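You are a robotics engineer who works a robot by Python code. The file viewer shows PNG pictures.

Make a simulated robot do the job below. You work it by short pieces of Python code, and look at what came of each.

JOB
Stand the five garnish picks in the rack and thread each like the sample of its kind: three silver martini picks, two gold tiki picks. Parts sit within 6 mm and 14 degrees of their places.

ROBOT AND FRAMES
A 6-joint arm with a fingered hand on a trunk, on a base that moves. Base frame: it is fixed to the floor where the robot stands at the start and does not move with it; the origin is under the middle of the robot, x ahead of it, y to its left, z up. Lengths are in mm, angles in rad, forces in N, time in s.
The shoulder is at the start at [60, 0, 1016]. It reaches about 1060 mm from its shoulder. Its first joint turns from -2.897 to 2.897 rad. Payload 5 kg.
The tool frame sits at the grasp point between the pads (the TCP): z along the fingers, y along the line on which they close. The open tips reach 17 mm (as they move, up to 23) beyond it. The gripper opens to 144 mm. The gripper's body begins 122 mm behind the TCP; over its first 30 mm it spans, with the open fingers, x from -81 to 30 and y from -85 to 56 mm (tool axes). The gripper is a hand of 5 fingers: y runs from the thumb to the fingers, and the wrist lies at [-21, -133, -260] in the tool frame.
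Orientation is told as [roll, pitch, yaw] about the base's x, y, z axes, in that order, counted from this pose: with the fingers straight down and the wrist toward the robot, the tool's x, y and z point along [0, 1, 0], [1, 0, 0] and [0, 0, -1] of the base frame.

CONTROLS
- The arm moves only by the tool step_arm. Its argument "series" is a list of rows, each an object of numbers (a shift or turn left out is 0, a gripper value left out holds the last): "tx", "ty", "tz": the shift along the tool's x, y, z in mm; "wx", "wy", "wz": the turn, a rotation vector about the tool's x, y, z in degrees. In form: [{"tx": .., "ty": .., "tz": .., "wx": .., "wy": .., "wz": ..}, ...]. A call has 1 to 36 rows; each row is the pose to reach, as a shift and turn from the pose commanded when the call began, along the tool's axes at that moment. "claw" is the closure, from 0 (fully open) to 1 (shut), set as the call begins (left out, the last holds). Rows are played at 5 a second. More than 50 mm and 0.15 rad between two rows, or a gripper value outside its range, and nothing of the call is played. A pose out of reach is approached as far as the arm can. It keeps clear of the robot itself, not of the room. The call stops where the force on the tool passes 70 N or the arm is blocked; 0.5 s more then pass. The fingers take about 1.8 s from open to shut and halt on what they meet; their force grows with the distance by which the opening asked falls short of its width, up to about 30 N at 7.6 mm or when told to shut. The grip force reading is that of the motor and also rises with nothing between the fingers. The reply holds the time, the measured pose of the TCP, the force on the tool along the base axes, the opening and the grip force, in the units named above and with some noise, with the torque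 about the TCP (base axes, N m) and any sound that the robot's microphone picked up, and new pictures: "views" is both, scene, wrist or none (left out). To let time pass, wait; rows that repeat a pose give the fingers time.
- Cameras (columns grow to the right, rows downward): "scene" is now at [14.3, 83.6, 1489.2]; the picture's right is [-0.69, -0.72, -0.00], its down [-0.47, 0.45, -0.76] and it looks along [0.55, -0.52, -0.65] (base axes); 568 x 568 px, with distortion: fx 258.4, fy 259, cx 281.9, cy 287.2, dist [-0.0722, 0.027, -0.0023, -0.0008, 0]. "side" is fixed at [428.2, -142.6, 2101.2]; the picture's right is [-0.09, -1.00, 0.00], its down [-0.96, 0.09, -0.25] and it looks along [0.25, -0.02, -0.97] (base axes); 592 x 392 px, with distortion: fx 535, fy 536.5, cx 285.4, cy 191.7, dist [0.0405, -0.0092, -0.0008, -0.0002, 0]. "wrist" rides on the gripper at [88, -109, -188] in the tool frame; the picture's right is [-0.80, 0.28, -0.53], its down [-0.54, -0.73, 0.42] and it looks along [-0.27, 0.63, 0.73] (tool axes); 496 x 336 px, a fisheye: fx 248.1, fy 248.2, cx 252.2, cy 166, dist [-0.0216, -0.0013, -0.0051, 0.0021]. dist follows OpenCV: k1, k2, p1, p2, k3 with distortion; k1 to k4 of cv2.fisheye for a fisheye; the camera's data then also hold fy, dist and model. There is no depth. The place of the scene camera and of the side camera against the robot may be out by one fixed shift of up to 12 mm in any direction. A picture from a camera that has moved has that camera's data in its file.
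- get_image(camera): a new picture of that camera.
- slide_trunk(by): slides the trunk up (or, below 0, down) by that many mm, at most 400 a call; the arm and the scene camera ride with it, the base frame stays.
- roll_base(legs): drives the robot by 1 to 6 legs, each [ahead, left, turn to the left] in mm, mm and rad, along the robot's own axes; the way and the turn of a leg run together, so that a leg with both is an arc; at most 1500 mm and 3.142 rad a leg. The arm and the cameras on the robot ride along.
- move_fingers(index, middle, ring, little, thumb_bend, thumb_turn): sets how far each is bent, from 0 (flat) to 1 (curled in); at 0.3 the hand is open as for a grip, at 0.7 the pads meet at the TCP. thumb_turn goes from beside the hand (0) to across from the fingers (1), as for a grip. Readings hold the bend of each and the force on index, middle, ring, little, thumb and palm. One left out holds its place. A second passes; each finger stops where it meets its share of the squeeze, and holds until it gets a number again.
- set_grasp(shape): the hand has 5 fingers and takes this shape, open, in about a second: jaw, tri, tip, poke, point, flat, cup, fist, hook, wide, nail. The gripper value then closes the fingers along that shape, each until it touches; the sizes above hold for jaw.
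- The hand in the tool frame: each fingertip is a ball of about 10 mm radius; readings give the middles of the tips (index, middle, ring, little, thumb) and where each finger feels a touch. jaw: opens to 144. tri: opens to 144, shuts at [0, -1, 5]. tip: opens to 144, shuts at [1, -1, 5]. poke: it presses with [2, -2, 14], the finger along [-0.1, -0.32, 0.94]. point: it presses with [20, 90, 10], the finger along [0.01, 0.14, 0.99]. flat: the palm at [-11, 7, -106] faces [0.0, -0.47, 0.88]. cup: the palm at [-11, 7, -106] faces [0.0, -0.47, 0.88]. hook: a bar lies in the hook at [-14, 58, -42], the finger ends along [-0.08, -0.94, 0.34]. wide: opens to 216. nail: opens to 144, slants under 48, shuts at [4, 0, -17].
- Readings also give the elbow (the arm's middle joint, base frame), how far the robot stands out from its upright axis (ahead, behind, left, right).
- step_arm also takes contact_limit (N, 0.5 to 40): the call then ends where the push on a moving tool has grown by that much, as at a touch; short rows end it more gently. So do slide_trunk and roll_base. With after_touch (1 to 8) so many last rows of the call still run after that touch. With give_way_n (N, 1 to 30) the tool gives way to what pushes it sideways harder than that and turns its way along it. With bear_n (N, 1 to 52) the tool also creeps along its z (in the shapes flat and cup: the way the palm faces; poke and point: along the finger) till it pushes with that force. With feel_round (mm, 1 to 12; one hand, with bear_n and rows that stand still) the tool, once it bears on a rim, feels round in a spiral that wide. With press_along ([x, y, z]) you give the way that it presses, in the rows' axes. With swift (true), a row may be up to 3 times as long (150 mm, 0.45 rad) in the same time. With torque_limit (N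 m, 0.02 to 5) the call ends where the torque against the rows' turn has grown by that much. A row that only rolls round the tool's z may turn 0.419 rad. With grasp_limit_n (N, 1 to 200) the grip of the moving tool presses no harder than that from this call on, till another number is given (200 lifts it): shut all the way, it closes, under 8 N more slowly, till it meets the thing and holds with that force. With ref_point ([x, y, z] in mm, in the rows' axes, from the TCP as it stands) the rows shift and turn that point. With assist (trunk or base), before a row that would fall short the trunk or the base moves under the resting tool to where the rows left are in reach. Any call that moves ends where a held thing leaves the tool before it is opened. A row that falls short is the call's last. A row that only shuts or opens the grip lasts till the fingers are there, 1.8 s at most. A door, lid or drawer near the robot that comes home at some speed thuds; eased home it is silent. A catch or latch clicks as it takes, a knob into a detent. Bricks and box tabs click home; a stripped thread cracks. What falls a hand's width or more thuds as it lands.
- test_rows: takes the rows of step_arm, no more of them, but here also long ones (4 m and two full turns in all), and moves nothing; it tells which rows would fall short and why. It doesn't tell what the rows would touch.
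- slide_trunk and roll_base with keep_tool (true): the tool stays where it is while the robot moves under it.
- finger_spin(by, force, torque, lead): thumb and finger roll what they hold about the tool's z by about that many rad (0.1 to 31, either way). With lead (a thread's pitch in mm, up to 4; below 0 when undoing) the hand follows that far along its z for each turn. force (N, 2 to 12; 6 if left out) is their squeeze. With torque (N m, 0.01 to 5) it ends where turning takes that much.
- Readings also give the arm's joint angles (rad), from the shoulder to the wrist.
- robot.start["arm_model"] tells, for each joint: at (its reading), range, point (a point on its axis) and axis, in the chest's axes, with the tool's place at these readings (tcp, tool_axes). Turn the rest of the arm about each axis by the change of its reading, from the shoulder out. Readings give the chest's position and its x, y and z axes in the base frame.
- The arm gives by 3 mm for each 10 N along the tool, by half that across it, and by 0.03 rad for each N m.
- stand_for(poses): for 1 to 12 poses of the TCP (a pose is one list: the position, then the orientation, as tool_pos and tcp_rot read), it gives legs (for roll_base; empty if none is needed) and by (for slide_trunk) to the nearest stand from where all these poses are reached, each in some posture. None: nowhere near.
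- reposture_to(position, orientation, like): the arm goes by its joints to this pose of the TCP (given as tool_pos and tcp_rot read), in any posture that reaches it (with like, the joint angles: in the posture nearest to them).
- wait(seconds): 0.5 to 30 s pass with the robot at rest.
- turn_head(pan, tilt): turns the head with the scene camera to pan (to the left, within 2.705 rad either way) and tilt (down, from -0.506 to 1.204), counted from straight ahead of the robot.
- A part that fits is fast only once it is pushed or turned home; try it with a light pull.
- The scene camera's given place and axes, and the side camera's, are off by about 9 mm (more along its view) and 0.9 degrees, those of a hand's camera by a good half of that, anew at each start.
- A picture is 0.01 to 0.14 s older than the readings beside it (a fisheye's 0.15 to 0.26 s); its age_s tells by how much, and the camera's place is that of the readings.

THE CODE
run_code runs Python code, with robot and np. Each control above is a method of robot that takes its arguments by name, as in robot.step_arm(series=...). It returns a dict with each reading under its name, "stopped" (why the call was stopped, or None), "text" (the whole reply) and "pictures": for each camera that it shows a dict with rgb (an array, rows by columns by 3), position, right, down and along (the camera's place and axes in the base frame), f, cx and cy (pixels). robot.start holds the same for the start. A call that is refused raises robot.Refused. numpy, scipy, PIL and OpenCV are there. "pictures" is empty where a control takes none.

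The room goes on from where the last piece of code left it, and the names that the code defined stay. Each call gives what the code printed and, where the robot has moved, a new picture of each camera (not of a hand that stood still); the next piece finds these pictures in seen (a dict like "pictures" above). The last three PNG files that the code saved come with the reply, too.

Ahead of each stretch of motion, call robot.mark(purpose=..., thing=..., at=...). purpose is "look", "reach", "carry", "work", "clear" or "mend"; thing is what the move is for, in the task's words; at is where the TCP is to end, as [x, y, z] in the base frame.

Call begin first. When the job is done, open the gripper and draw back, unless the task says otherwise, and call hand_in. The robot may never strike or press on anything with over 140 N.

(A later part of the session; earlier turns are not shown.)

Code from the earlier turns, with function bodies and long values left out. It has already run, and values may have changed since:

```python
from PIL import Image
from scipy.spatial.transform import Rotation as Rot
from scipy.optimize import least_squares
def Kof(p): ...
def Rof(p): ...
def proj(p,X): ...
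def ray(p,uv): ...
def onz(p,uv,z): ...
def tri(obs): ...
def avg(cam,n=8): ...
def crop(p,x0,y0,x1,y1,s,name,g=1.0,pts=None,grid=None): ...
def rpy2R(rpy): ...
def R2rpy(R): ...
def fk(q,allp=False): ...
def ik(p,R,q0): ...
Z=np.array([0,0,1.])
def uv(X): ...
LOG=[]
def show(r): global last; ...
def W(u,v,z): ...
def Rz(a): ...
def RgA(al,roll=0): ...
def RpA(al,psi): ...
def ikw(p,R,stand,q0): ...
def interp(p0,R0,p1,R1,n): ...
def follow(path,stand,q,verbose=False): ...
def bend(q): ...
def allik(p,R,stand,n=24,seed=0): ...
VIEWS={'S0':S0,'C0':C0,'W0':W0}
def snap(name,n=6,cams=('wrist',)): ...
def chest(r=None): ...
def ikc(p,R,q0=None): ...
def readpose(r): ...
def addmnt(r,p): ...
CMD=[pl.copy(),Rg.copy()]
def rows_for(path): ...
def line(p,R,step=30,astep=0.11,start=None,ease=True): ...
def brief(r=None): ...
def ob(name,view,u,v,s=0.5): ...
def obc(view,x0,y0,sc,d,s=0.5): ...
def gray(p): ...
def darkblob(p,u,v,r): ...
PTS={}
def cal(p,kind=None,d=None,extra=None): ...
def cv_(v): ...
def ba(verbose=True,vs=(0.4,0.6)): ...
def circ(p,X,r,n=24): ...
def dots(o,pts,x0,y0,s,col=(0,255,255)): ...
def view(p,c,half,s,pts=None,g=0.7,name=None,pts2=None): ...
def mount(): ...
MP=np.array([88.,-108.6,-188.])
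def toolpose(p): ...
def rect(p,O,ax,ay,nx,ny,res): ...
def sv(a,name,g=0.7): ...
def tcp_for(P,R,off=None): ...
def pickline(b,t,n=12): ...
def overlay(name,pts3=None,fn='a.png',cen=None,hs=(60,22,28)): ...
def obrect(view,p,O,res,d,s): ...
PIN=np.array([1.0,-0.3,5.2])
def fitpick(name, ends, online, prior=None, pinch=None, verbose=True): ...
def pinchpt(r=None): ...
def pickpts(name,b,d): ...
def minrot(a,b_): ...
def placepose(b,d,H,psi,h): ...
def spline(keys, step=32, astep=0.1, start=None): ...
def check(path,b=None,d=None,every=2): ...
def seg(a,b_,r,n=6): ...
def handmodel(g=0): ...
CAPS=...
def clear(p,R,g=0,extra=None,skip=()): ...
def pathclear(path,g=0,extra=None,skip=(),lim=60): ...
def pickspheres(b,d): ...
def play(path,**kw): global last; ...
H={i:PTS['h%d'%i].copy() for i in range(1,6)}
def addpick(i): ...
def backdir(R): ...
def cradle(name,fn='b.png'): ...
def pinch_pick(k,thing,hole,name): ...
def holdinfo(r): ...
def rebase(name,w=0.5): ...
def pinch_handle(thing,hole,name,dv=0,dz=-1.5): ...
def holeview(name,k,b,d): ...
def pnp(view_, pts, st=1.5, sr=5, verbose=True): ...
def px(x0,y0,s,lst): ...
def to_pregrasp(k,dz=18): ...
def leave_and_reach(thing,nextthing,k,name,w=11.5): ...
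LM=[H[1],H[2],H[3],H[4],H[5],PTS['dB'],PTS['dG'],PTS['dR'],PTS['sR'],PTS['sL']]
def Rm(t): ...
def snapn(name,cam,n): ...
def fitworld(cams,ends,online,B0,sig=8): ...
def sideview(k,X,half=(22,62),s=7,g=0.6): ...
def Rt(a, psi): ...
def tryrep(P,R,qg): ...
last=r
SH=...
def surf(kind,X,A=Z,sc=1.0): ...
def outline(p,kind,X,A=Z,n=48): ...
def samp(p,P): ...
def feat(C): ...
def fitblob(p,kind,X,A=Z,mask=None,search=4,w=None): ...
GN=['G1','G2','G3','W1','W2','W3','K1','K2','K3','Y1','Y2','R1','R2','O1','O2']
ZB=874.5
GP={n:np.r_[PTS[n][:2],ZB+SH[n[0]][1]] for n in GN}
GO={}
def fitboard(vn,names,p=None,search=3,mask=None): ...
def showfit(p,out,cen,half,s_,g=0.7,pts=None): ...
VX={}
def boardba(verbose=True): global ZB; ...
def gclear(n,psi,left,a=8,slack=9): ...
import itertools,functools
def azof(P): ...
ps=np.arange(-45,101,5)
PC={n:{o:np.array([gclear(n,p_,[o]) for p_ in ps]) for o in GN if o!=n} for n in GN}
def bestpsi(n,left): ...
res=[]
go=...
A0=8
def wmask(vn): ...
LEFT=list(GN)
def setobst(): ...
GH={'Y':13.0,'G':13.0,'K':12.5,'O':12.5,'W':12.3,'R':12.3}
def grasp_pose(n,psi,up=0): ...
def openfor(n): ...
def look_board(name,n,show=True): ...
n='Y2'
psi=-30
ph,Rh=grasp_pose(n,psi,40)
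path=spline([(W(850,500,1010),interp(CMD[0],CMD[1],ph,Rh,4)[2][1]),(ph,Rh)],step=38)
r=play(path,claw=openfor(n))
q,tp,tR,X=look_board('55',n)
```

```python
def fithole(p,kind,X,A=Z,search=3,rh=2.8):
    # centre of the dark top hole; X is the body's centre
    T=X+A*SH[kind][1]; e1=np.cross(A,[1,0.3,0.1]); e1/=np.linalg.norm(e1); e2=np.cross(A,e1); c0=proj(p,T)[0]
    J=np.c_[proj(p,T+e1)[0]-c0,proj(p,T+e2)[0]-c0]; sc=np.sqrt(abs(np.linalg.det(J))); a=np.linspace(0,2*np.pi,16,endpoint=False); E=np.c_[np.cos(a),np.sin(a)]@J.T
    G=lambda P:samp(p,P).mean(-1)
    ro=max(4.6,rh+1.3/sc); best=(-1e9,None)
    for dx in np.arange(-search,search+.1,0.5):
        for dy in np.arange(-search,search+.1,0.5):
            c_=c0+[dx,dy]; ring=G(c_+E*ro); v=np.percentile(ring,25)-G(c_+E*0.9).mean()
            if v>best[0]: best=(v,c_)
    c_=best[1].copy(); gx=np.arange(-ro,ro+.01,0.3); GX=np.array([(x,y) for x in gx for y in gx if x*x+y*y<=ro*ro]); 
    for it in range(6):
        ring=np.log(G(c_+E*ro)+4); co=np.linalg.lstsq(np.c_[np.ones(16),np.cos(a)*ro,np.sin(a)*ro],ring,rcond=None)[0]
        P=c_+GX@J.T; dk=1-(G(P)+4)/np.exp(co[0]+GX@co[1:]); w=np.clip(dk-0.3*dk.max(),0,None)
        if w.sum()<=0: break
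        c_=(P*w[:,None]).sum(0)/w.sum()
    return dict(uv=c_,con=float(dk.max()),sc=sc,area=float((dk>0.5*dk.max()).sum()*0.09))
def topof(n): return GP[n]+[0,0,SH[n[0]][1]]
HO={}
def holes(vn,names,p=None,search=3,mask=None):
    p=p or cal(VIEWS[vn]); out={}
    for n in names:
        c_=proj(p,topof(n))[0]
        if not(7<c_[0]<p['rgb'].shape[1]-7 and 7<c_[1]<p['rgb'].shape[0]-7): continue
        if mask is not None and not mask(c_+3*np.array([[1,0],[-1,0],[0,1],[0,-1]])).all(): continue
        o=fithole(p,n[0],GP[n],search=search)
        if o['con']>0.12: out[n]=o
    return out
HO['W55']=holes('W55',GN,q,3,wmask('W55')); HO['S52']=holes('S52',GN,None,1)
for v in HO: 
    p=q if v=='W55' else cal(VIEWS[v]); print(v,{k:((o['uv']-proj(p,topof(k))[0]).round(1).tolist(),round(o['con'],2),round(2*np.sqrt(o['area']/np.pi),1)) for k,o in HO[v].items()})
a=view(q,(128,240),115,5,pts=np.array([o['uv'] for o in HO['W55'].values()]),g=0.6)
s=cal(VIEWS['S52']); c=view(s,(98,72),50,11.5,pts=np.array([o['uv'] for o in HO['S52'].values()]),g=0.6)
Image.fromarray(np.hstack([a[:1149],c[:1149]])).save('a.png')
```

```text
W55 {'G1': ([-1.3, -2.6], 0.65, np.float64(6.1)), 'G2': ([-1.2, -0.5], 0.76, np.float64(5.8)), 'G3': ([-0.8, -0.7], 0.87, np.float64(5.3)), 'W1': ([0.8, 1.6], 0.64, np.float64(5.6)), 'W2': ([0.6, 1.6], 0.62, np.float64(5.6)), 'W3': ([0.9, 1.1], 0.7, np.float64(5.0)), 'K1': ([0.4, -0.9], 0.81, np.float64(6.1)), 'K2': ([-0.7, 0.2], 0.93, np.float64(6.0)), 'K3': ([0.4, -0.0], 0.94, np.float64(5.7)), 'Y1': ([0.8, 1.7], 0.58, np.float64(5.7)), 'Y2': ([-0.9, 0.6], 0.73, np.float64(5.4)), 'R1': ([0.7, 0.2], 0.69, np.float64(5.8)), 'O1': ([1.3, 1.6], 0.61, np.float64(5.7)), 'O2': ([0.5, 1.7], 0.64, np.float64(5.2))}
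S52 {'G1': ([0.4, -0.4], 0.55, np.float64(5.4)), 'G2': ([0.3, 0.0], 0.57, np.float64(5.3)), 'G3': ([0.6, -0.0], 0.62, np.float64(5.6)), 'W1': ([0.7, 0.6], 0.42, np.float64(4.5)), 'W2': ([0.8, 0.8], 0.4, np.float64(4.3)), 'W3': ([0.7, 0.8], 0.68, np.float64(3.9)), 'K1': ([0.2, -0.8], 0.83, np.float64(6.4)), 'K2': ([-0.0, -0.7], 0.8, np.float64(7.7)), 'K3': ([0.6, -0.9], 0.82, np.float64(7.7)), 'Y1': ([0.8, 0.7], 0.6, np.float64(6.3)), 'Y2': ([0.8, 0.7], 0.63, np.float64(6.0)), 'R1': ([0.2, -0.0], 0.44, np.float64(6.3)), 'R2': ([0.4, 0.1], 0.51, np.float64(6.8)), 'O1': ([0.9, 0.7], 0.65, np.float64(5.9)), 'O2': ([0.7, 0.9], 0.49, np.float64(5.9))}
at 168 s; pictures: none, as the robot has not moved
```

```python
def boardba(verbose=True):
    vs=sorted(set(GO)|set(HO)); global ZB
    def f(x):
        P={n:np.r_[x[2*i:2*i+2],x[30]+SH[n[0]][1]] for i,n in enumerate(GN)}; res=[]
        for j,v in enumerate(vs):
            ex=x[31+6*j:37+6*j]; p=cal(VIEWS[v],extra=ex)
            if v in GO and len(GO[v]) and not(v[0]=='W' and v in HO):
                ns=list(GO[v]); sg=np.array([0.3 if n[0]=='K' else 0.6 for n in ns])[:,None]
                res.append(((proj(p,np.array([P[n] for n in ns]))-np.array([GO[v][n]['uv'] for n in ns]))/sg).ravel())
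            if v in HO:
                ns=[n for n in HO[v] if not(v[0]=='S' and n[0]=='K')]; sg=np.array([0.35 if v[0]=='S' or n[0]=='K' else 0.18 for n in ns])[:,None]
                res.append(((proj(p,np.array([P[n]+[0,0,SH[n[0]][1]] for n in ns]))-np.array([HO[v][n]['uv'] for n in ns]))/sg).ravel())
            res.append(ex/({'W':np.r_[[1.2]*3,[4]*3],'C':np.r_[[6]*3,[6]*3],'S':np.r_[[3]*3,[1.5]*3]}[v[0]]))
        return np.concatenate(res)
    x0=np.r_[np.concatenate([GP[n][:2] for n in GN]),ZB,np.concatenate([VX.get(v,np.zeros(6)) for v in vs])]
    s_=least_squares(f,x0,loss='soft_l1',f_scale=1.5); x=s_.x; ZB=x[30]
    for i,n in enumerate(GN): GP[n]=np.r_[x[2*i:2*i+2],ZB+SH[n[0]][1]]
    for j,v in enumerate(vs): VX[v]=x[31+6*j:37+6*j]
    if verbose: print('rms',np.sqrt(np.mean(s_.fun**2)).round(2),'ZB',round(ZB,1),'sd',np.sqrt(np.diag(np.linalg.inv(s_.jac.T@s_.jac)))[30].round(1),{v:VX[v].round(1).tolist() for v in vs[-4:]})
boardba(); print({n:uv(GP[n])[0].round(1).tolist() for n in GN})
def look_board(name,n,show=True,search=4):
    vn='W'+name; p=cal(VIEWS[vn]); mk=wmask(vn); out=holes(vn,LEFT,p,search,mk)
    def do(out): return pnp(vn,[(topof(k),o['uv'][0],o['uv'][1],0.35 if k[0]=='K' else 0.2) for k,o in out.items()],verbose=False)
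    dd=np.array([o['uv']-proj(p,topof(k))[0] for k,o in out.items()]); md=np.median(dd,0); out={k:o for (k,o),e in zip(out.items(),dd) if np.linalg.norm(e-md)<2.0}
    q,tp,tR=do(out); out=holes(vn,LEFT,q,1,mk); out={k:o for k,o in out.items() if np.linalg.norm(o['uv']-proj(q,topof(k))[0])<1.3}; HO[vn]=out
    q,tp,tR=do(out); res={k:(o['uv']-proj(q,topof(k))[0]).round(1).tolist() for k,o in out.items()}
    X=np.ravel(onz(q,out[n]['uv'],topof(n)[2]))-[0,0,SH[n[0]][1]] if n in out else GP[n]
    t0,_=toolpose(VIEWS[vn]); rp,_=readpose(last)
    print('n',len(out),'res rms',np.sqrt(np.mean(np.square(list(res.values())))).round(2),'target',res.get(n),'| tcp-cmd: pnp',uv(tp-CMD[0])[0].round(1),'cam',uv(t0-CMD[0])[0].round(1),'enc',uv(rp-CMD[0])[0].round(1),'| in tool',(tR.T@(X-tp)).round(1))
    if show:
        ft=np.array(last['fingertips']); c_=np.vstack([circ(q,tp+tR@ft[0],9.3),circ(q,tp+tR@ft[4],11)]); hp=np.array([o['uv'] for o in out.values()])
        a=view(q,hp.mean(0),120,2,pts=hp); b_=view(q,(proj(q,X)[0]+proj(q,tp)[0])/2,40,6,pts=c_,pts2=np.vstack([outline(q,n[0],X)[0],hp]))
        Image.fromarray(np.hstack([a[:479],b_[:479]])).save('a.png')
    return q,tp,tR,X
q,tp,tR,X=look_board('55','Y2')
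```

```text
rms 0.6 ZB 871.6 sd 1.6 {'C54': [1.2, 0.2, 0.2, -1.2, 1.1, 0.3], 'S52': [-1.3, -0.1, -1.1, -0.2, -0.3, -0.2], 'W54': [-0.5, 0.2, -0.2, -1.9, -2.9, -1.8], 'W55': [0.4, -0.4, 0.4, 1.3, 1.2, -2.0]}
{'G1': [932.4, 675.7, 884.1], 'G2': [855.8, 678.9, 884.1], 'G3': [862.5, 582.1, 884.1], 'W1': [883.3, 754.1, 880.4], 'W2': [899.9, 661.0, 880.4], 'W3': [901.4, 616.3, 880.4], 'K1': [978.6, 670.0, 882.1], 'K2': [851.1, 723.5, 882.1], 'K3': [843.5, 628.2, 882.1], 'Y1': [963.1, 721.1, 880.8], 'Y2': [932.1, 563.4, 880.8], 'R1': [979.4, 573.6, 880.4], 'R2': [874.9, 545.4, 880.4], 'O1': [921.0, 738.6, 882.1], 'O2': [959.8, 634.5, 882.1]}
n 14 res rms 0.08 target [-0.1, 0.0] | tcp-cmd: pnp [ 2.2 -1.   1.1] cam [ 1.4 -0.3  0.7] enc [ 0.4 -1.2  1.7] | in tool [ 9.6 -4.1 51.5]
at 168 s; pictures: a.png
```

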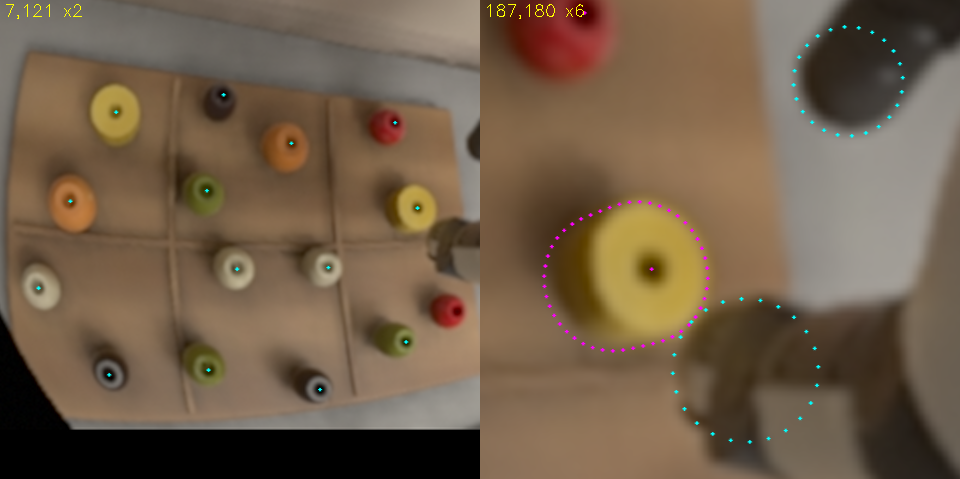

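```python
PG=np.array([0.2,0.55,5.5]); setobst()
def grasp_pose(n,psi,up=0):
    R=Rt(A0,psi); P=GP[n].copy(); P[2]=ZB+GH[n[0]]+up; return P-R@PG,R
Pt=X.copy(); Pt[2]=ZB+13.0
sh=Pt-tR@PG-tp; print(uv(sh).round(1))
p0=CMD[0].copy(); R_=CMD[1].copy(); lat=sh*[1,1,0]
path=[(p0+lat*0.6+[0,0,-8],R_),(p0+lat+[0,0,-20],R_),(p0+lat+[0,0,sh[2]+12],R_),(p0+lat+[0,0,sh[2]+6],R_)]
pathclear(path,17,skip=('table',),lim=20)
r=play(path); brief(r)
p1=CMD[0].copy()
r=play([(p1-[0,0,z],R_) for z in (2,4,5.5,7,8.5,10)],contact_limit=1.5); brief(r); print(r.get('touch'))
snap('56',6); q,tp,tR,X=look_board('56','Y2'); print('pinch above board',(tp+tR@PG)[2]-ZB,'garnish-pinch',uv(X-tp-tR@PG).round(1),(tR.T@((X-tp-tR@PG)*[1,1,0])).round(1))
```

```text
[[ -2.6   4.9 -43.1]]
clearance {'W3': (16, 3), 'Y2': (2, 3), 'R1': (14, 3)}
t 169.1 uvz [930.4 565.8 895.2] cmd [929.8 565.4 895. ] F [0.3, -0.6, 0.7] w 33.2 gf 0.0 ff [0.0, 0.0, 0.1, 0.0, 0.0, 0.0] idx [0.3, 27.7, 5.5] thb [-0.1, -28.3, 4.7] stop None
STOPPED: stopped in row 6: the force on the tool changed by as much as was asked; the commanded pose now lies on the row's line, as far along as the tool got
t 170.9 uvz [928.7 564.1 887.5] cmd [929.8 565.4 887.3] F [0.2, 0.4, 0.3] w 36.4 gf 0.0 ff [0.6, 0.1, 0.0, 0.0, 0.0, 0.0] idx [0.3, 27.7, 5.5] thb [0.2, -29.1, 4.6] stop stopped in row 6: the force on the tool changed by as much as was asked; the commanded pose now lies on the row's line, as far along as the tool got
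[[5.2, 30.8, 18.4], None, None, None, None]
n 12 res rms 0.25 target None | tcp-cmd: pnp [-0.1 -1.3  2.4] cam [0.1 0.1 1.1] enc [-1.1 -1.3  0.2] | in tool [1.9 2.5 8.8]
pinch above board 12.664306467781444 garnish-pinch [[ 2.3  0.1 -3.5]] [ 1.2  2.  -0.2]
at 171 s; pictures: scene, wrist, side, a.png
```

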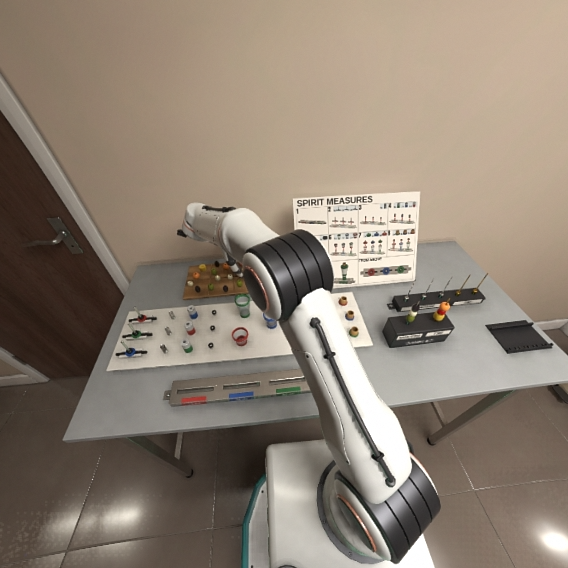

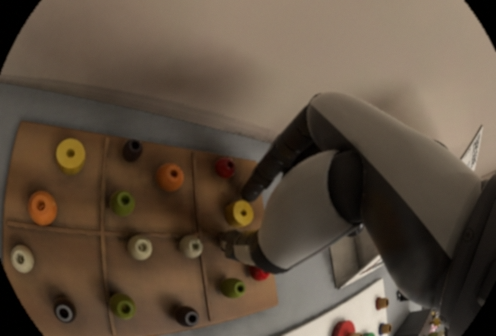

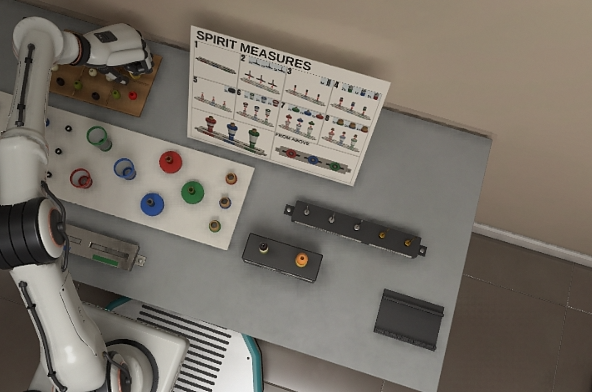

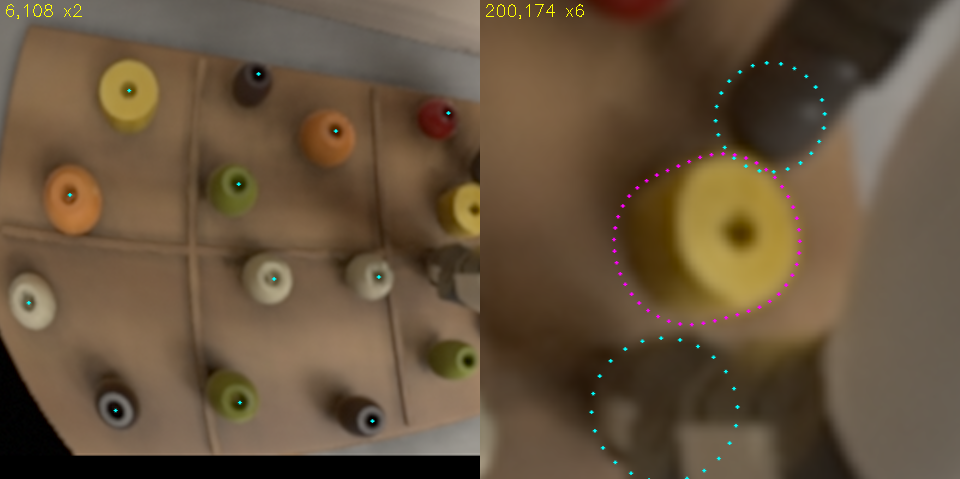

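```python
def hold(r):
    ft=np.array(r['fingertips']); tc=r.get('touch'); print('sep',np.linalg.norm(ft[0]-ft[4]).round(1),'ff',r['finger forces'][0],r['finger forces'][4],'touch-centre',tc and [None if tc[i] is None else (np.array(tc[i])-ft[i]).round(1).tolist() for i in (0,4)])
pp=(CMD[0]+W(2.0,0.1,0.6),CMD[1])
r=play([pp]*4,claw=1-23/144,grasp_limit_n=8); brief(r); hold(r)
robot.mark(purpose='carry',thing='first pineapple piece',at=[float(x) for x in H[5]+[0,0,60]])
p1=CMD[0].copy()
r=play([(p1+[0,0,z],CMD[1]) for z in (4,12,22,30)]); brief(r); hold(r)
snap('57',6)
def inhand(name,kind,show=True,X0=None):
    vn='W'+name; p=cal(VIEWS[vn]); tp,tR=toolpose(VIEWS[vn]); ft=np.array(VIEWS[vn]['read']['fingertips']); pg=(ft[0]+ft[4])/2+[0,0.85,0]
    X=tp+tR@pg-[0,0,GH[kind]+0.5-SH[kind][1]] if X0 is None else tp+tR@X0
    o=fithole(p,kind,X,search=4); print('hole px',o['uv'].round(2),'pred',proj(p,X+[0,0,SH[kind][1]])[0].round(2),'con',round(o['con'],2))
    if show:
        c_=np.vstack([circ(p,tp+tR@ft[0],9.3),circ(p,tp+tR@ft[4],11)])
        view(p,proj(p,X)[0],30,12,pts=np.vstack([c_,o['uv']]),pts2=outline(p,kind,X)[0],name='a.png',g=0.6)
    return o
o=inhand('57','Y')
```

```text
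t 172.2 uvz [931.2 564.4 887.8] cmd [931.8 565.5 887.9] F [-0.2, -0.9, 0.5] w 22.2 gf 0.1 ff [0.0, 0.0, 0.0, 0.0, 0.1, 0.0] idx [1.6, 20.8, 5.2] thb [-0.2, -23.4, 4.7] stop None
sep 44.2 ff 0.0 0.1 touch-centre None
t 173.4 uvz [930.9 565.3 918.6] cmd [931.8 565.5 917.9] F [-0.8, 0.9, 0.3] w 25.4 gf 0.0 ff [0.0, 0.1, 0.1, 0.0, 0.0, 0.0] idx [1.6, 20.8, 5.2] thb [-0.3, -23.4, 4.0] stop None
sep 44.3 ff 0.0 0.0 touch-centre None
hole px [236.67 217.53] pred [243.08 214.94] con 0.14
at 173 s; pictures: scene, wrist, side, a.png
```

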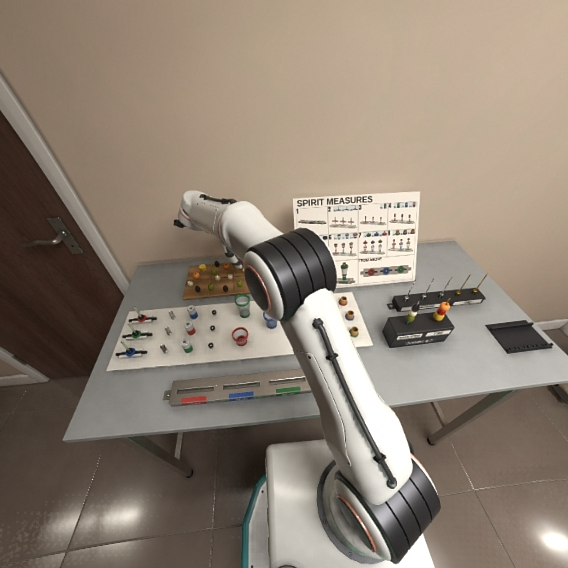

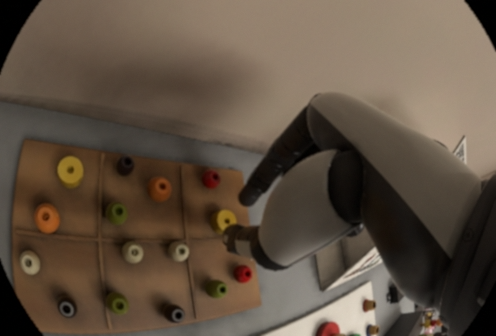

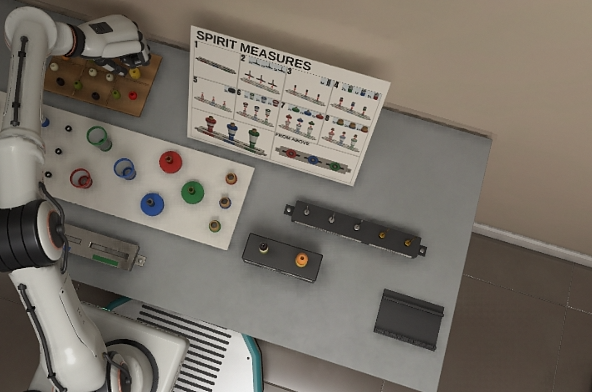

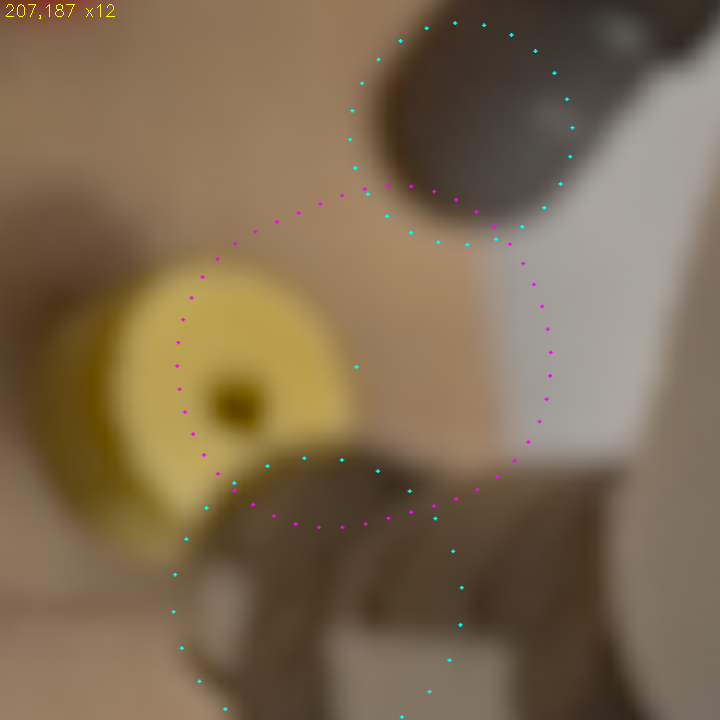

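```python
for l in LOG:
    ft=np.array(l['fingertips']); ff=l['finger forces']
    if ff[0]>0.5 or ff[4]>0.5 or l['grip_width']<12: print(l['t'],'w',l['grip_width'],'gf',l['grip_force'],'ff',ff[0],ff[4],'sep',np.linalg.norm(ft[0]-ft[4]).round(1),ft[0],ft[4],l['bend'][0],l['bend'][4])
q,tp,tR,X=look_board('57','Y2')
```

```text
17.8 w 8.6 gf 0.0 ff 0.0 0.0 sep 28.6 [ 1.8 13.6  6.1] [  0.4 -14.9   4.6] 0.67 0.68
19.2 w 8.6 gf 0.1 ff 0.1 0.0 sep 28.6 [ 1.8 13.6  6.1] [  0.4 -14.9   4.6] 0.67 0.68
20.5 w 0.0 gf 5.1 ff 3.2 2.8 sep 14.1 [2.5 6.8 4.2] [ 1.2 -7.2  2.9] 0.71 0.7
22.2 w 6.3 gf 0.1 ff 0.0 0.0 sep 28.2 [ 2.4 13.3  6.8] [ -0.1 -14.7   4.3] 0.67 0.68
23.8 w 6.5 gf 0.1 ff 0.0 0.4 sep 28.2 [ 2.4 13.3  6.8] [ -0.1 -14.7   4.3] 0.66 0.68
25.2 w 0.0 gf 12.1 ff 13.0 7.6 sep 19.7 [ 1.7 11.9  7.1] [ 0.8 -7.2  2.2] 0.67 0.71
27.1 w 0.0 gf 6.1 ff 4.9 4.9 sep 20.0 [ 2.  10.   5.9] [-0.3 -9.8  4.2] 0.68 0.71
32.0 w 0.0 gf 5.4 ff 4.8 4.7 sep 20.0 [ 2.  10.   5.9] [ 1.6 -9.9  3.9] 0.68 0.71
34.7 w 0.1 gf 5.6 ff 4.8 4.9 sep 19.9 [ 2.  10.   5.9] [ 0.9 -9.8  4.1] 0.68 0.71
36.1 w 0.0 gf 5.4 ff 5.4 5.6 sep 19.2 [ 2.  10.   5.9] [ 1.8 -8.9  2.4] 0.68 0.71
37.8 w 8.4 gf 0.0 ff 0.0 0.1 sep 32.3 [ 0.8 15.7  6.1] [ -0.1 -16.5   4.2] 0.66 0.67
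42.4 w 8.5 gf 0.1 ff 0.0 0.0 sep 32.3 [ 0.8 15.7  6.1] [ -0.1 -16.5   4.2] 0.66 0.67
43.7 w 8.5 gf 0.0 ff 2.6 0.0 sep 32.3 [ 0.8 15.7  6.1] [ -0.1 -16.5   4.2] 0.66 0.67
45.2 w 0.0 gf 5.2 ff 5.8 4.7 sep 12.6 [3.  4.9 4. ] [ 1.4 -7.6  3.2] 0.71 0.71
47.5 w 9.9 gf 0.0 ff 0.0 0.0 sep 29.7 [ 0.9 13.5  6.4] [ -0.4 -16.1   4.7] 0.67 0.67
48.8 w 10.1 gf 0.2 ff 0.1 0.0 sep 29.7 [ 0.9 13.5  6.4] [ -0.4 -16.1   4.7] 0.67 0.67
49.3 w 10.1 gf 0.0 ff 5.6 0.0 sep 31.3 [ 2.3 15.   6.4] [ -0.4 -16.1   4.7] 0.67 0.67
51.2 w 2.1 gf 11.7 ff 10.4 11.7 sep 18.3 [1.9 8.2 5.3] [  0.8 -10.    4.2] 0.7 0.7
52.5 w 0.2 gf 9.1 ff 0.0 0.0 sep 14.5 [1.8 6.3 6.5] [ 0.5 -7.9  3.8] 0.7 0.7
53.4 w 9.2 gf 0.0 ff 0.1 0.0 sep 29.8 [ 1.8 14.   6.3] [ -0.1 -15.6   3.2] 0.67 0.67
55.6 w 9.1 gf 0.2 ff 0.1 2.2 sep 29.8 [ 1.8 14.   6.3] [ -0.1 -15.6   3.2] 0.67 0.67
57.1 w 0.2 gf 5.1 ff 7.8 11.6 sep 20.0 [2.2 6.3 6. ] [  1.4 -13.7   5.6] 0.67 0.7
59.4 w 0.2 gf 4.8 ff 0.0 0.1 sep 13.8 [2.4 5.9 5.9] [ 0.5 -7.7  4.3] 0.7 0.7
72.9 w 8.7 gf 0.0 ff 0.1 0.0 sep 28.5 [ 0.7 13.8  6.3] [  0.4 -14.6   4. ] 0.67 0.68
75.0 w 9.8 gf 0.1 ff 4.5 3.6 sep 29.5 [ 0.7 13.8  6.3] [  1.2 -15.6   3.4] 0.67 0.67
76.3 w 0.0 gf 30.6 ff 28.1 30.8 sep 18.2 [1.8 7.5 4.8] [  2.  -10.7   4.2] 0.7 0.7
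77.4 w 0.0 gf 24.0 ff 0.0 0.0 sep 12.1 [3.5 4.6 4.1] [ 2.2 -7.3  2.5] 0.71 0.71
80.8 w 12.2 gf 5.6 ff 4.5 3.7 sep 28.2 [ 1.2 13.4  4.9] [  0.4 -14.8   4.7] 0.68 0.67
81.6 w 11.3 gf 8.3 ff 4.7 7.3 sep 25.4 [ 2.2 11.8  5. ] [  1.3 -13.5   2.8] 0.69 0.68
82.7 w 9.3 gf 3.8 ff 2.3 2.2 sep 26.6 [ 2.2 13.   4.8] [ -0.4 -13.5   4. ] 0.68 0.68
86.9 w 7.1 gf 3.8 ff 2.5 2.5 sep 26.3 [ 1.6 12.4  5. ] [  0.9 -13.9   4.2] 0.68 0.68
87.9 w 7.3 gf 4.0 ff 2.6 2.4 sep 26.3 [ 1.6 12.4  5. ] [  0.9 -13.9   4.2] 0.68 0.68
90.0 w 7.4 gf 3.4 ff 2.4 2.6 sep 25.9 [ 1.6 12.4  5. ] [  0.5 -13.5   4.8] 0.68 0.68
96.4 w 9.4 gf 0.1 ff 0.0 0.1 sep 32.9 [ 1.7 15.7  5.9] [ -0.2 -17.1   3.8] 0.66 0.67
99.7 w 10.3 gf 0.1 ff 4.7 0.8 sep 33.3 [ 1.2 16.1  5.6] [ -0.2 -17.1   3.8] 0.66 0.67
101.2 w 7.7 gf 7.9 ff 8.1 8.9 sep 26.7 [ 1.2 12.2  5. ] [  1.4 -14.5   4.2] 0.69 0.68
102.2 w 9.3 gf 3.5 ff 2.5 2.5 sep 25.7 [ 0.8 12.3  5.3] [ -0.2 -13.3   3.8] 0.68 0.68
107.0 w 6.0 gf 3.4 ff 2.8 2.8 sep 26.7 [ 1.2 13.3  5.2] [ -0.2 -13.3   3.8] 0.67 0.68
108.6 w 6.0 gf 2.7 ff 2.8 2.8 sep 26.7 [ 1.2 13.3  5.2] [ -0.2 -13.3   3.8] 0.67 0.68
110.2 w 6.1 gf 2.9 ff 2.8 2.6 sep 26.3 [ 1.2 13.3  5.2] [  0.  -12.9   3.8] 0.67 0.68
112.4 w 6.5 gf 3.3 ff 3.1 2.8 sep 25.6 [ 1.2 13.3  5.2] [  1.3 -12.3   4.3] 0.68 0.68
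118.7 w 11.6 gf 0.1 ff 0.0 0.1 sep 33.1 [ 1.4 16.1  6.2] [  0.2 -16.9   3.7] 0.66 0.67
120.4 w 11.6 gf 0.0 ff 0.0 0.1 sep 33.1 [ 1.4 16.1  6.2] [  0.2 -16.9   3.7] 0.66 0.67
121.2 w 11.7 gf 0.1 ff 3.1 0.5 sep 33.1 [ 1.4 16.1  6.2] [  0.2 -16.9   3.7] 0.66 0.67
122.4 w 10.4 gf 3.5 ff 1.8 2.4 sep 27.3 [ 1.9 12.4  4.7] [ -1.  -14.7   3.1] 0.69 0.67
123.5 w 10.4 gf 3.6 ff 1.7 1.7 sep 27.3 [ 1.9 12.4  4.7] [ -1.  -14.7   3.1] 0.69 0.67
127.8 w 5.3 gf 3.4 ff 2.1 2.2 sep 25.7 [ 2.5 11.8  6.1] [  1.  -13.8   4.8] 0.68 0.68
129.0 w 6.4 gf 3.4 ff 2.1 2.0 sep 26.3 [ 2.5 11.8  6.1] [  0.  -14.2   3.3] 0.68 0.68
131.5 w 6.5 gf 3.1 ff 2.3 2.5 sep 26.3 [ 2.5 11.8  6.1] [  0.  -14.2   3.3] 0.68 0.68
140.1 w 12.3 gf 0.1 ff 1.5 0.0 sep 34.1 [ 1.1 16.1  5.8] [ -0.2 -18.    4.5] 0.65 0.66
141.2 w 9.7 gf 4.1 ff 2.6 2.0 sep 27.3 [ 2.1 11.6  4.4] [  0.4 -15.6   3.5] 0.69 0.67
142.5 w 9.6 gf 4.3 ff 2.5 2.5 sep 27.3 [ 2.1 11.6  4.4] [  0.4 -15.6   3.5] 0.69 0.67
146.7 w 5.0 gf 2.2 ff 2.1 2.0 sep 26.6 [ 2.  11.8  6.4] [  0.3 -14.7   4.5] 0.68 0.68
147.8 w 4.8 gf 0.6 ff 1.0 1.0 sep 26.6 [ 1.5 11.8  6.2] [  0.3 -14.7   4.5] 0.67 0.68
149.2 w 2.7 gf 0.1 ff 1.1 0.7 sep 25.5 [ 1.5 11.8  6.2] [ -0.1 -13.6   4.9] 0.67 0.69
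170.9 w 36.4 gf 0.0 ff 0.6 0.0 sep 56.8 [ 0.3 27.7  5.5] [  0.2 -29.1   4.6] 0.6 0.6
n 13 res rms 0.19 target None | tcp-cmd: pnp [ 0.2 -0.7  0.9] cam [0.5 0.6 2.2] enc [-0.9 -0.2  0.7] | in tool [ 4.3  0.8 37.8]
at 173 s; pictures: a.png
```

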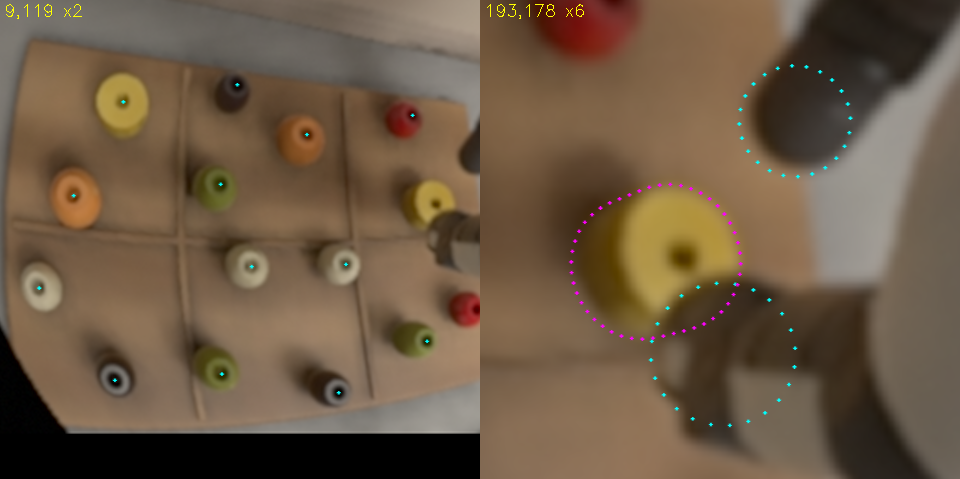

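```python
robot.mark(purpose='mend',thing='first pineapple piece',at=[float(x) for x in p1])
R_=CMD[1].copy()
r=play([(p1+[0,0,z],R_) for z in (28,22,12,4,0.3)],claw=1-32/144,grasp_limit_n=200); brief(r)
r=play([(CMD[0].copy(),R_)],claw=1-16/144,grasp_limit_n=3); brief(r); hold(r)
ff=r['finger forces']
if min(ff[0],ff[4])>1.0:
    robot.mark(purpose='carry',thing='first pineapple piece',at=[float(x) for x in H[5]+[0,0,60]])
    r=play([(p1+[0,0,z],CMD[1]) for z in (4,12,22,30)]); brief(r); hold(r)
snap('58',6); o=inhand('58','Y')
```

```text
t 174.6 uvz [931.5 563.6 890.2] cmd [931.8 565.5 888.2] F [0.2, -0.5, -0.6] w 33.7 gf 0.0 ff [0.2, 0.0, 0.0, 0.0, 0.1, 0.0] idx [-0.3, 26.3, 5.3] thb [0.1, -27.3, 4.2] stop None
t 175.9 uvz [931.5 563.6 890.6] cmd [931.8 565.5 888.2] F [-0.3, 0.1, 0.9] w 19.9 gf 3.0 ff [2.2, 0.0, 0.0, 0.1, 2.4, 0.0] idx [1.1, 19.0, 6.4] thb [0.0, -22.8, 3.8] stop None
sep 41.9 ff 2.2 2.4 touch-centre [[0.4, -8.9, 0.2], [0.4, 11.3, 1.1]]
t 177.3 uvz [931.5 564.6 918.9] cmd [931.8 565.5 917.9] F [0.3, 0.3, -0.3] w 19.3 gf 3.2 ff [2.0, 0.1, 0.0, 0.0, 2.1, 0.0] idx [1.1, 19.0, 6.4] thb [0.3, -21.1, 4.1] stop None
sep 40.2 ff 2.0 2.1 touch-centre [[-0.5, -7.8, -0.1], [-0.3, 9.2, 1.7]]
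hole px [241.33 215.22] pred [242.76 214.89] con 0.79
at 177 s; pictures: scene, wrist, side, a.png
```

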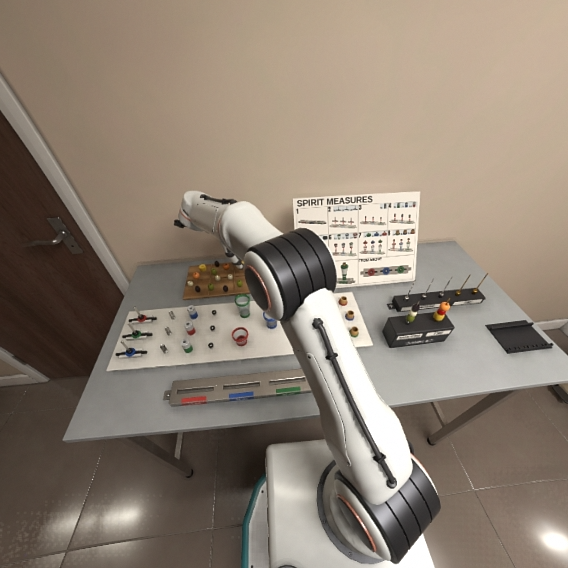

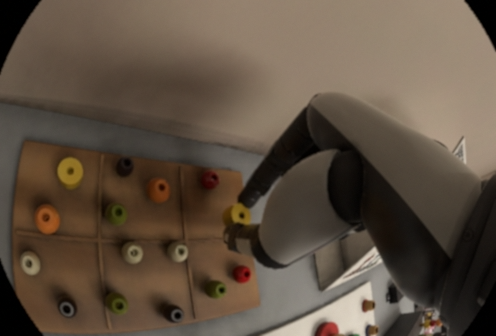

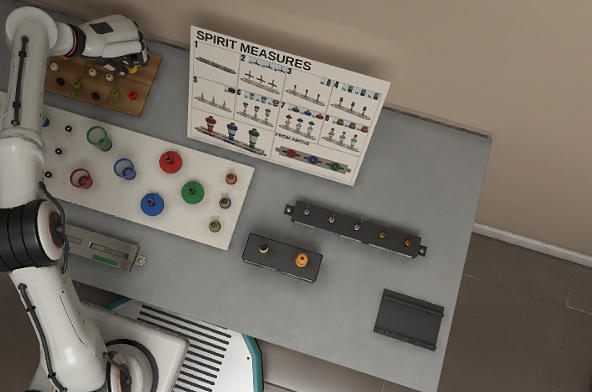

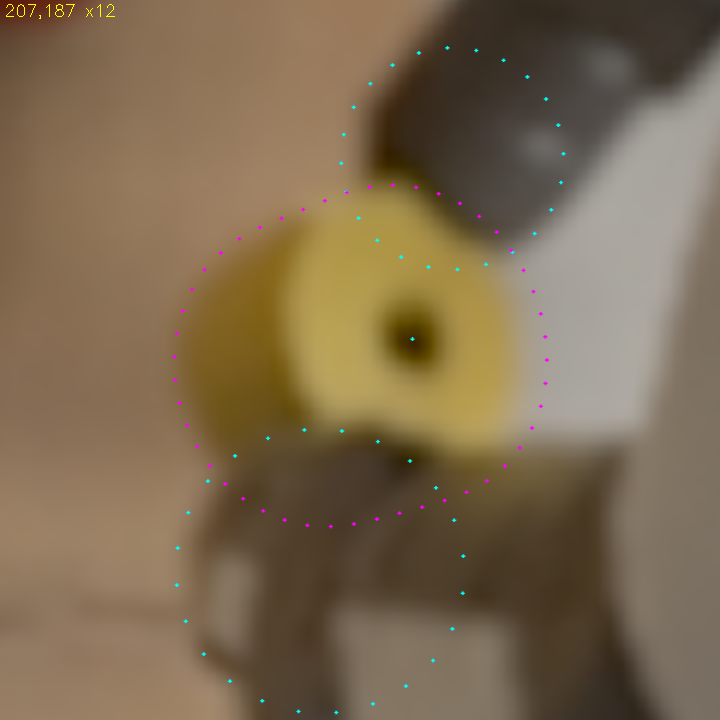

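```python
ZT=978.0
TIP={i:H[i]*[1,1,0]+[0,0,ZT] for i in range(1,6)}
def hover_pose(k,kind,psi,gap,gt):
    R=Rt(A0,psi); return TIP[k]+[0,0,gap+SH[kind][1]]-R@gt,R
def carry_path(ph,Rh,step=40):
    p0,R0=CMD[0].copy(),CMD[1].copy(); Y=uv(p0)[0]; Ye=uv(ph)[0]; Ri=lambda t:R0@Rot.from_rotvec(t*Rot.from_matrix(R0.T@Rh).as_rotvec()).as_matrix()
    f1=(Y[1]-400)/(Y[1]-Ye[1])
    keys=[(W(Y[0]-0.12*(Y[0]-790),Y[1]-0.1*(Y[1]-400),max(965,Y[2]+25)),Ri(0.04)),(W(795,400,1025),Ri(min(0.7,f1*1.3))),(W(Ye[0]+8,Ye[1]+90,1030),Rh),(ph,Rh)]
    return spline(keys,step=step,astep=0.11)
gt=PG+np.array([0.14,0,0.99])*6.2+[0.5,-0.5,0]
ph,Rh=hover_pose(5,'Y',-20,12,gt); path=carry_path(ph,Rh)
check(path); cl=pathclear(path,11,(gt[None],np.array([14.])),skip=('Y2',),lim=70)
```

```text
rows 24 ik worst 0.0 margin [1.96 1.32 0.55 1.81 1.53 1.99]
clearance {'pick1': (26, 16), 'pick4': (21, 21), 'pick2': (27, 17), 'pick3': (24, 19), 'pick5': (3, 23), 'G3': (38, 0), 'W3': (38, 0), 'R1': (36, 0), 'R2': (39, 0), 'O2': (58, 0), 'table': (36, 0), 'card': (53, 5)}
at 177 s; pictures: none, as the robot has not moved
```

```python
LEFT.remove('Y2'); setobst()
r=play(path); brief(r); hold(r)
snap('59',8); snapn('59','scene',4); snapn('59','side',2)
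o=inhand('59','Y',show=False)
pw=cal(VIEWS['W59'])
ax=np.vstack([H[i]+np.outer([0,12,90],Z) for i in (1,2,3,4,5)]+[np.array(LM[5:])])
a=view(pw,(160,200),130,4,pts=proj(pw,ax),g=0.55); b_=view(pw,(220,220),40,13,pts=proj(pw,H[5]+np.outer(np.arange(0,100,10),Z)),g=0.55)
Image.fromarray(np.hstack([a[:1039],b_[:1039]])).resize((1820,909)).save('a.png')
```

```text
t 183.0 uvz [ 730.  -188.1 1010.4] cmd [ 731.  -187.5 1010.9] F [-0.2, 0.5, 0.2] w 19.2 gf 2.7 ff [2.8, 0.1, 0.0, 0.0, 2.7, 0.0] idx [1.0, 18.6, 6.0] thb [0.3, -21.1, 4.1] stop None
sep 39.8 ff 2.8 2.7 touch-centre [[-0.1, -6.7, 0.3], [0.1, 8.6, 2.3]]
hole px [240.96 215.57] pred [242.86 215.06] con 0.65
at 183 s; pictures: scene, wrist, side, a.png
```

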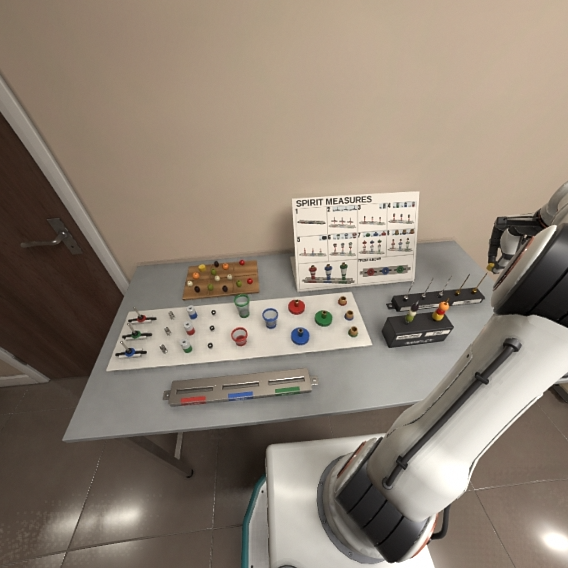

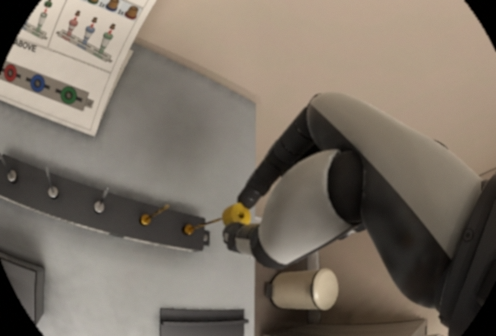

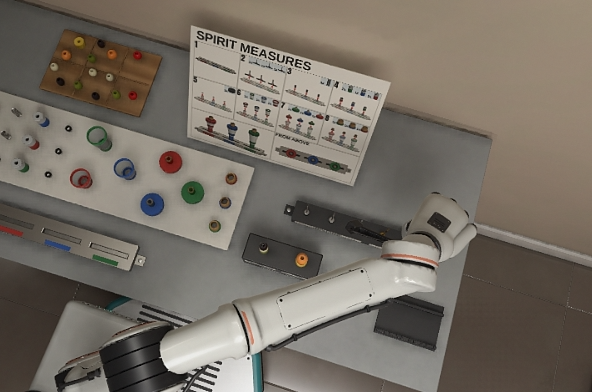

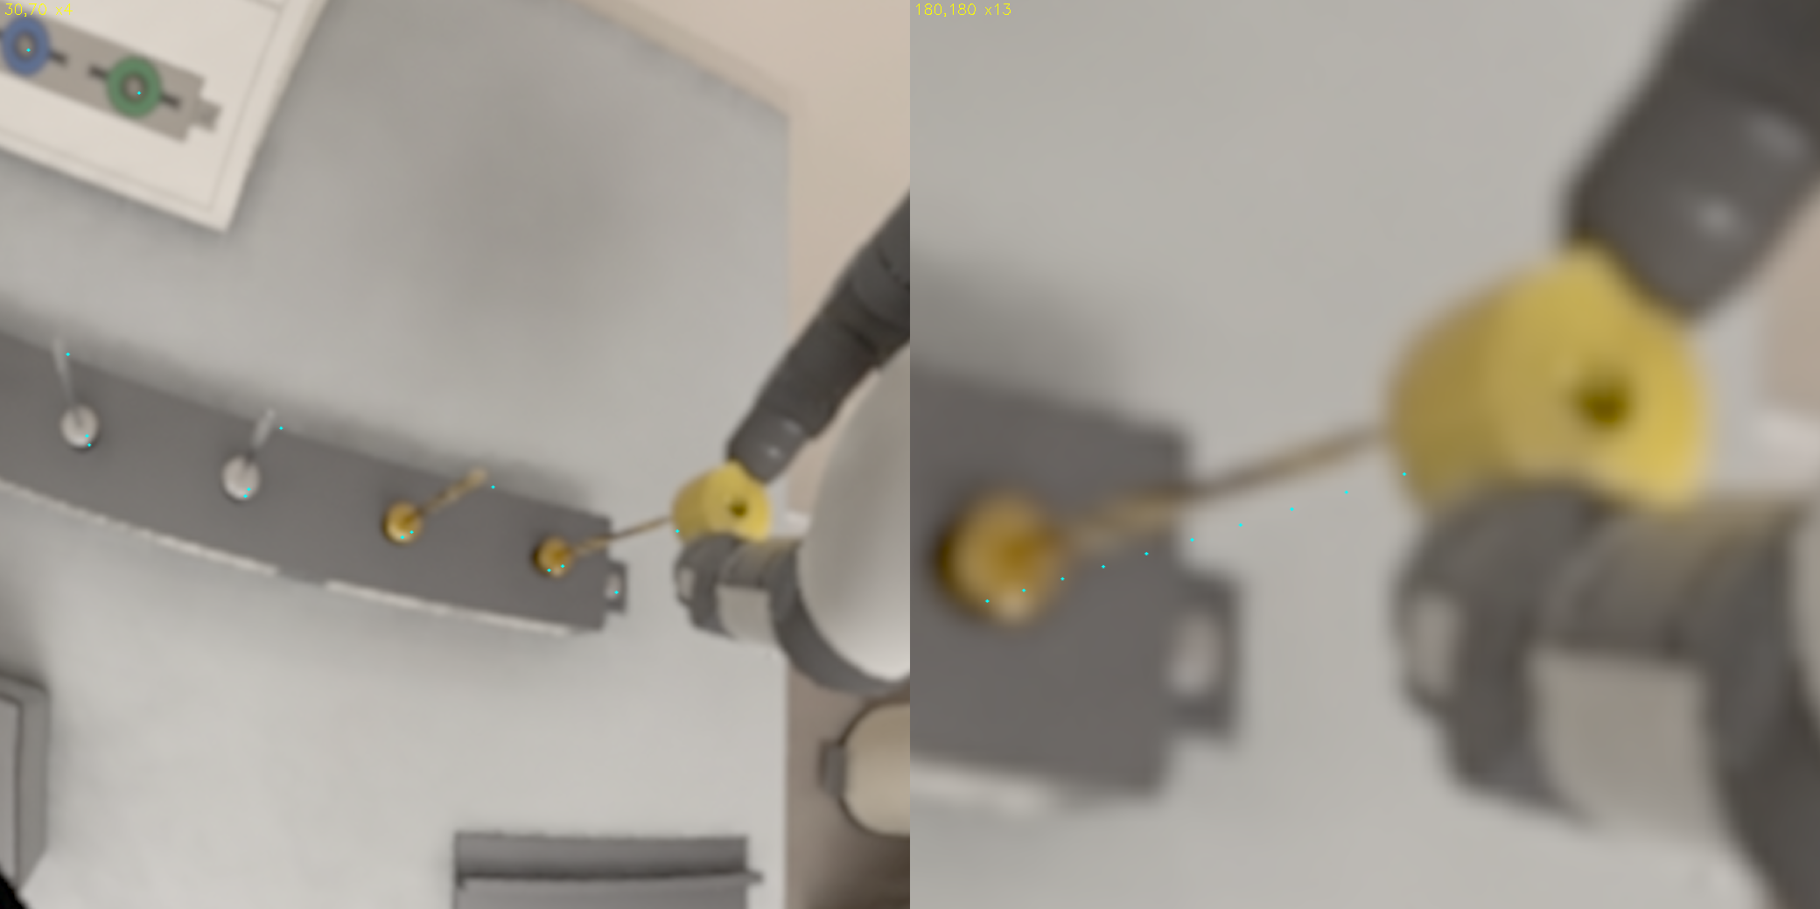

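```python
SH['C']=(5.9,0.8,None); ZC=899.3
def fitshaft(p,B,z0,z1,mask=None,hw=3.5):
    # lateral centre of the thin shaft at several heights; returns list of (z,pixel)
    out=[]; 
    for z in np.arange(z0,z1+.1,2.0):
        X=np.r_[B[:2],z]; c_=proj(p,X)[0]; t=proj(p,X+Z)[0]-c_; t/=np.linalg.norm(t); nn=np.array([-t[1],t[0]])
        if mask is not None and not mask(np.array([c_+nn*hw,c_-nn*hw,c_])).all(): continue
        off=0; ss=np.linspace(-hw,hw,29)
        for it in range(3):
            F=samp(p,c_+(ss[:,None]+off)*nn); l,r_=F[:3].mean(0),F[-3:].mean(0); bg=l+(r_-l)*np.linspace(0,1,29)[:,None]
            w=np.linalg.norm(feat(F)-feat(bg),axis=1); con=w.max(); w=np.clip(w-0.3*con,0,None); off+=(w*ss).sum()/(w.sum()+1e-9)
        out.append((z,c_+off*nn,off,con,np.linalg.norm(l-r_)))
    return out
def discfit(p,X,R_=13,search=4):
    # colour-saturation centroid of a printed ring
    c_=proj(p,X)[0]; rad=p['f']*R_/np.linalg.norm(X-p['position'])*1.25+1; im=np.asarray(p['rgb'],np.float32)
    yy,xx=np.mgrid[:im.shape[0],:im.shape[1]]; col=None
    for it in range(5):
        m=np.hypot(xx-c_[0],yy-c_[1])<rad; C=im[m]; ch=C/C.sum(1,keepdims=True); bg=np.array([0.352,0.335,0.313]); dv=np.linalg.norm(ch-bg,axis=1); w=np.clip(dv/np.percentile(dv,85),0,1); w=np.clip((w-0.35)/0.3,0,1)
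        c_=np.array([(xx[m]*w).sum(),(yy[m]*w).sum()])/w.sum()
    return c_
pw=cal(VIEWS['W59']); col={i:fitblob(pw,'C',np.r_[H[i][:2],ZC],search=4,w=1.8) for i in range(1,6)}
for i,o in col.items(): print(i,o['uv'].round(2),(o['uv']-proj(pw,np.r_[H[i][:2],ZC])[0]).round(2),round(o['gr'],2),round(o['rms'],2))
dk={k:discfit(pw,PTS[k]) for k in ('dR','dB','dG')}; print({k:(v-proj(pw,PTS[k])[0]).round(2) for k,v in dk.items()})
q,tp,tR=pnp('W59',[(np.r_[H[i][:2],ZC],*o['uv'],0.4) for i,o in col.items()]+[(PTS[k],*dk[k],0.6) for k in ('dB','dG')])
sf={i:fitshaft(q,H[i],925,976,wmask('W59')) for i in (3,4,5)}
for i in sf: print(i,[(int(z),round(o,2),round(c),round(e)) for z,_,o,c,e in sf[i][::3]])
ax=np.vstack([H[i]+np.outer([12,50,90],Z) for i in (1,2,3,4,5)])
a=crop(q,0,50,260,260,7,None,0.55); dots(a,np.vstack([o['Q'][::2] for o in col.values()]+list(dk.values())),0,50,7,(255,0,255)); dots(a,proj(q,ax),0,50,7); Image.fromarray(a).resize((1560,1260)).save('a.png')
```

```text
1 [ 11.35 175.47] [-1.49 -2.73] 0.22 0.2
2 [ 52.54 191.57] [-2.22 -3.02] 0.16 0.12
3 [ 98.75 206.68] [-2.17 -3.13] 0.13 0.17
4 [145.11 219.38] [-2.22 -2.65] 0.14 0.13
5 [188.51 229.13] [-1.9 -2.6] 0.13 0.09
{'dR': array([-0.57, -1.24]), 'dB': array([-0.78, -1.34]), 'dG': array([-1.35, -1.66])}
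pnp [ 2.   2.4  0.1 -3.   2.4 -0.2] res [[0.1, 0.0], [0.4, 0.2], [0.1, 0.3], [0.0, -0.0], [-0.3, 0.1], [-0.4, -0.7], [-0.1, -0.6]] tcp shift [-2.7 -2.9  0.6]
3 [(925, np.float64(0.24), 5, 24), (931, np.float64(-0.52), 5, 9), (937, np.float64(-0.73), 4, 8), (943, np.float64(-0.16), 1, 6), (949, np.float64(-0.47), 8, 3), (955, np.float64(-0.49), 14, 1), (961, np.float64(-0.62), 18, 2), (967, np.float64(-0.7), 17, 11), (973, np.float64(-0.6), 10, 8)]
4 [(925, np.float64(-0.11), 11, 2), (931, np.float64(-0.13), 12, 1), (937, np.float64(-0.15), 12, 1), (943, np.float64(-0.02), 13, 5), (949, np.float64(0.11), 16, 6), (955, np.float64(-0.03), 19, 1), (961, np.float64(-0.15), 18, 15), (967, np.float64(-0.17), 21, 24), (973, np.float64(-0.45), 23, 36)]
5 [(925, np.float64(-0.05), 15, 5), (931, np.float64(-0.19), 18, 3), (937, np.float64(0.06), 19, 24), (943, np.float64(-0.74), 18, 120), (949, np.float64(-0.37), 26, 16), (955, np.float64(-0.34), 30, 1), (961, np.float64(-0.3), 28, 1), (967, np.float64(-0.28), 27, 1), (973, np.float64(-0.31), 25, 3)]
at 183 s; pictures: a.png
```

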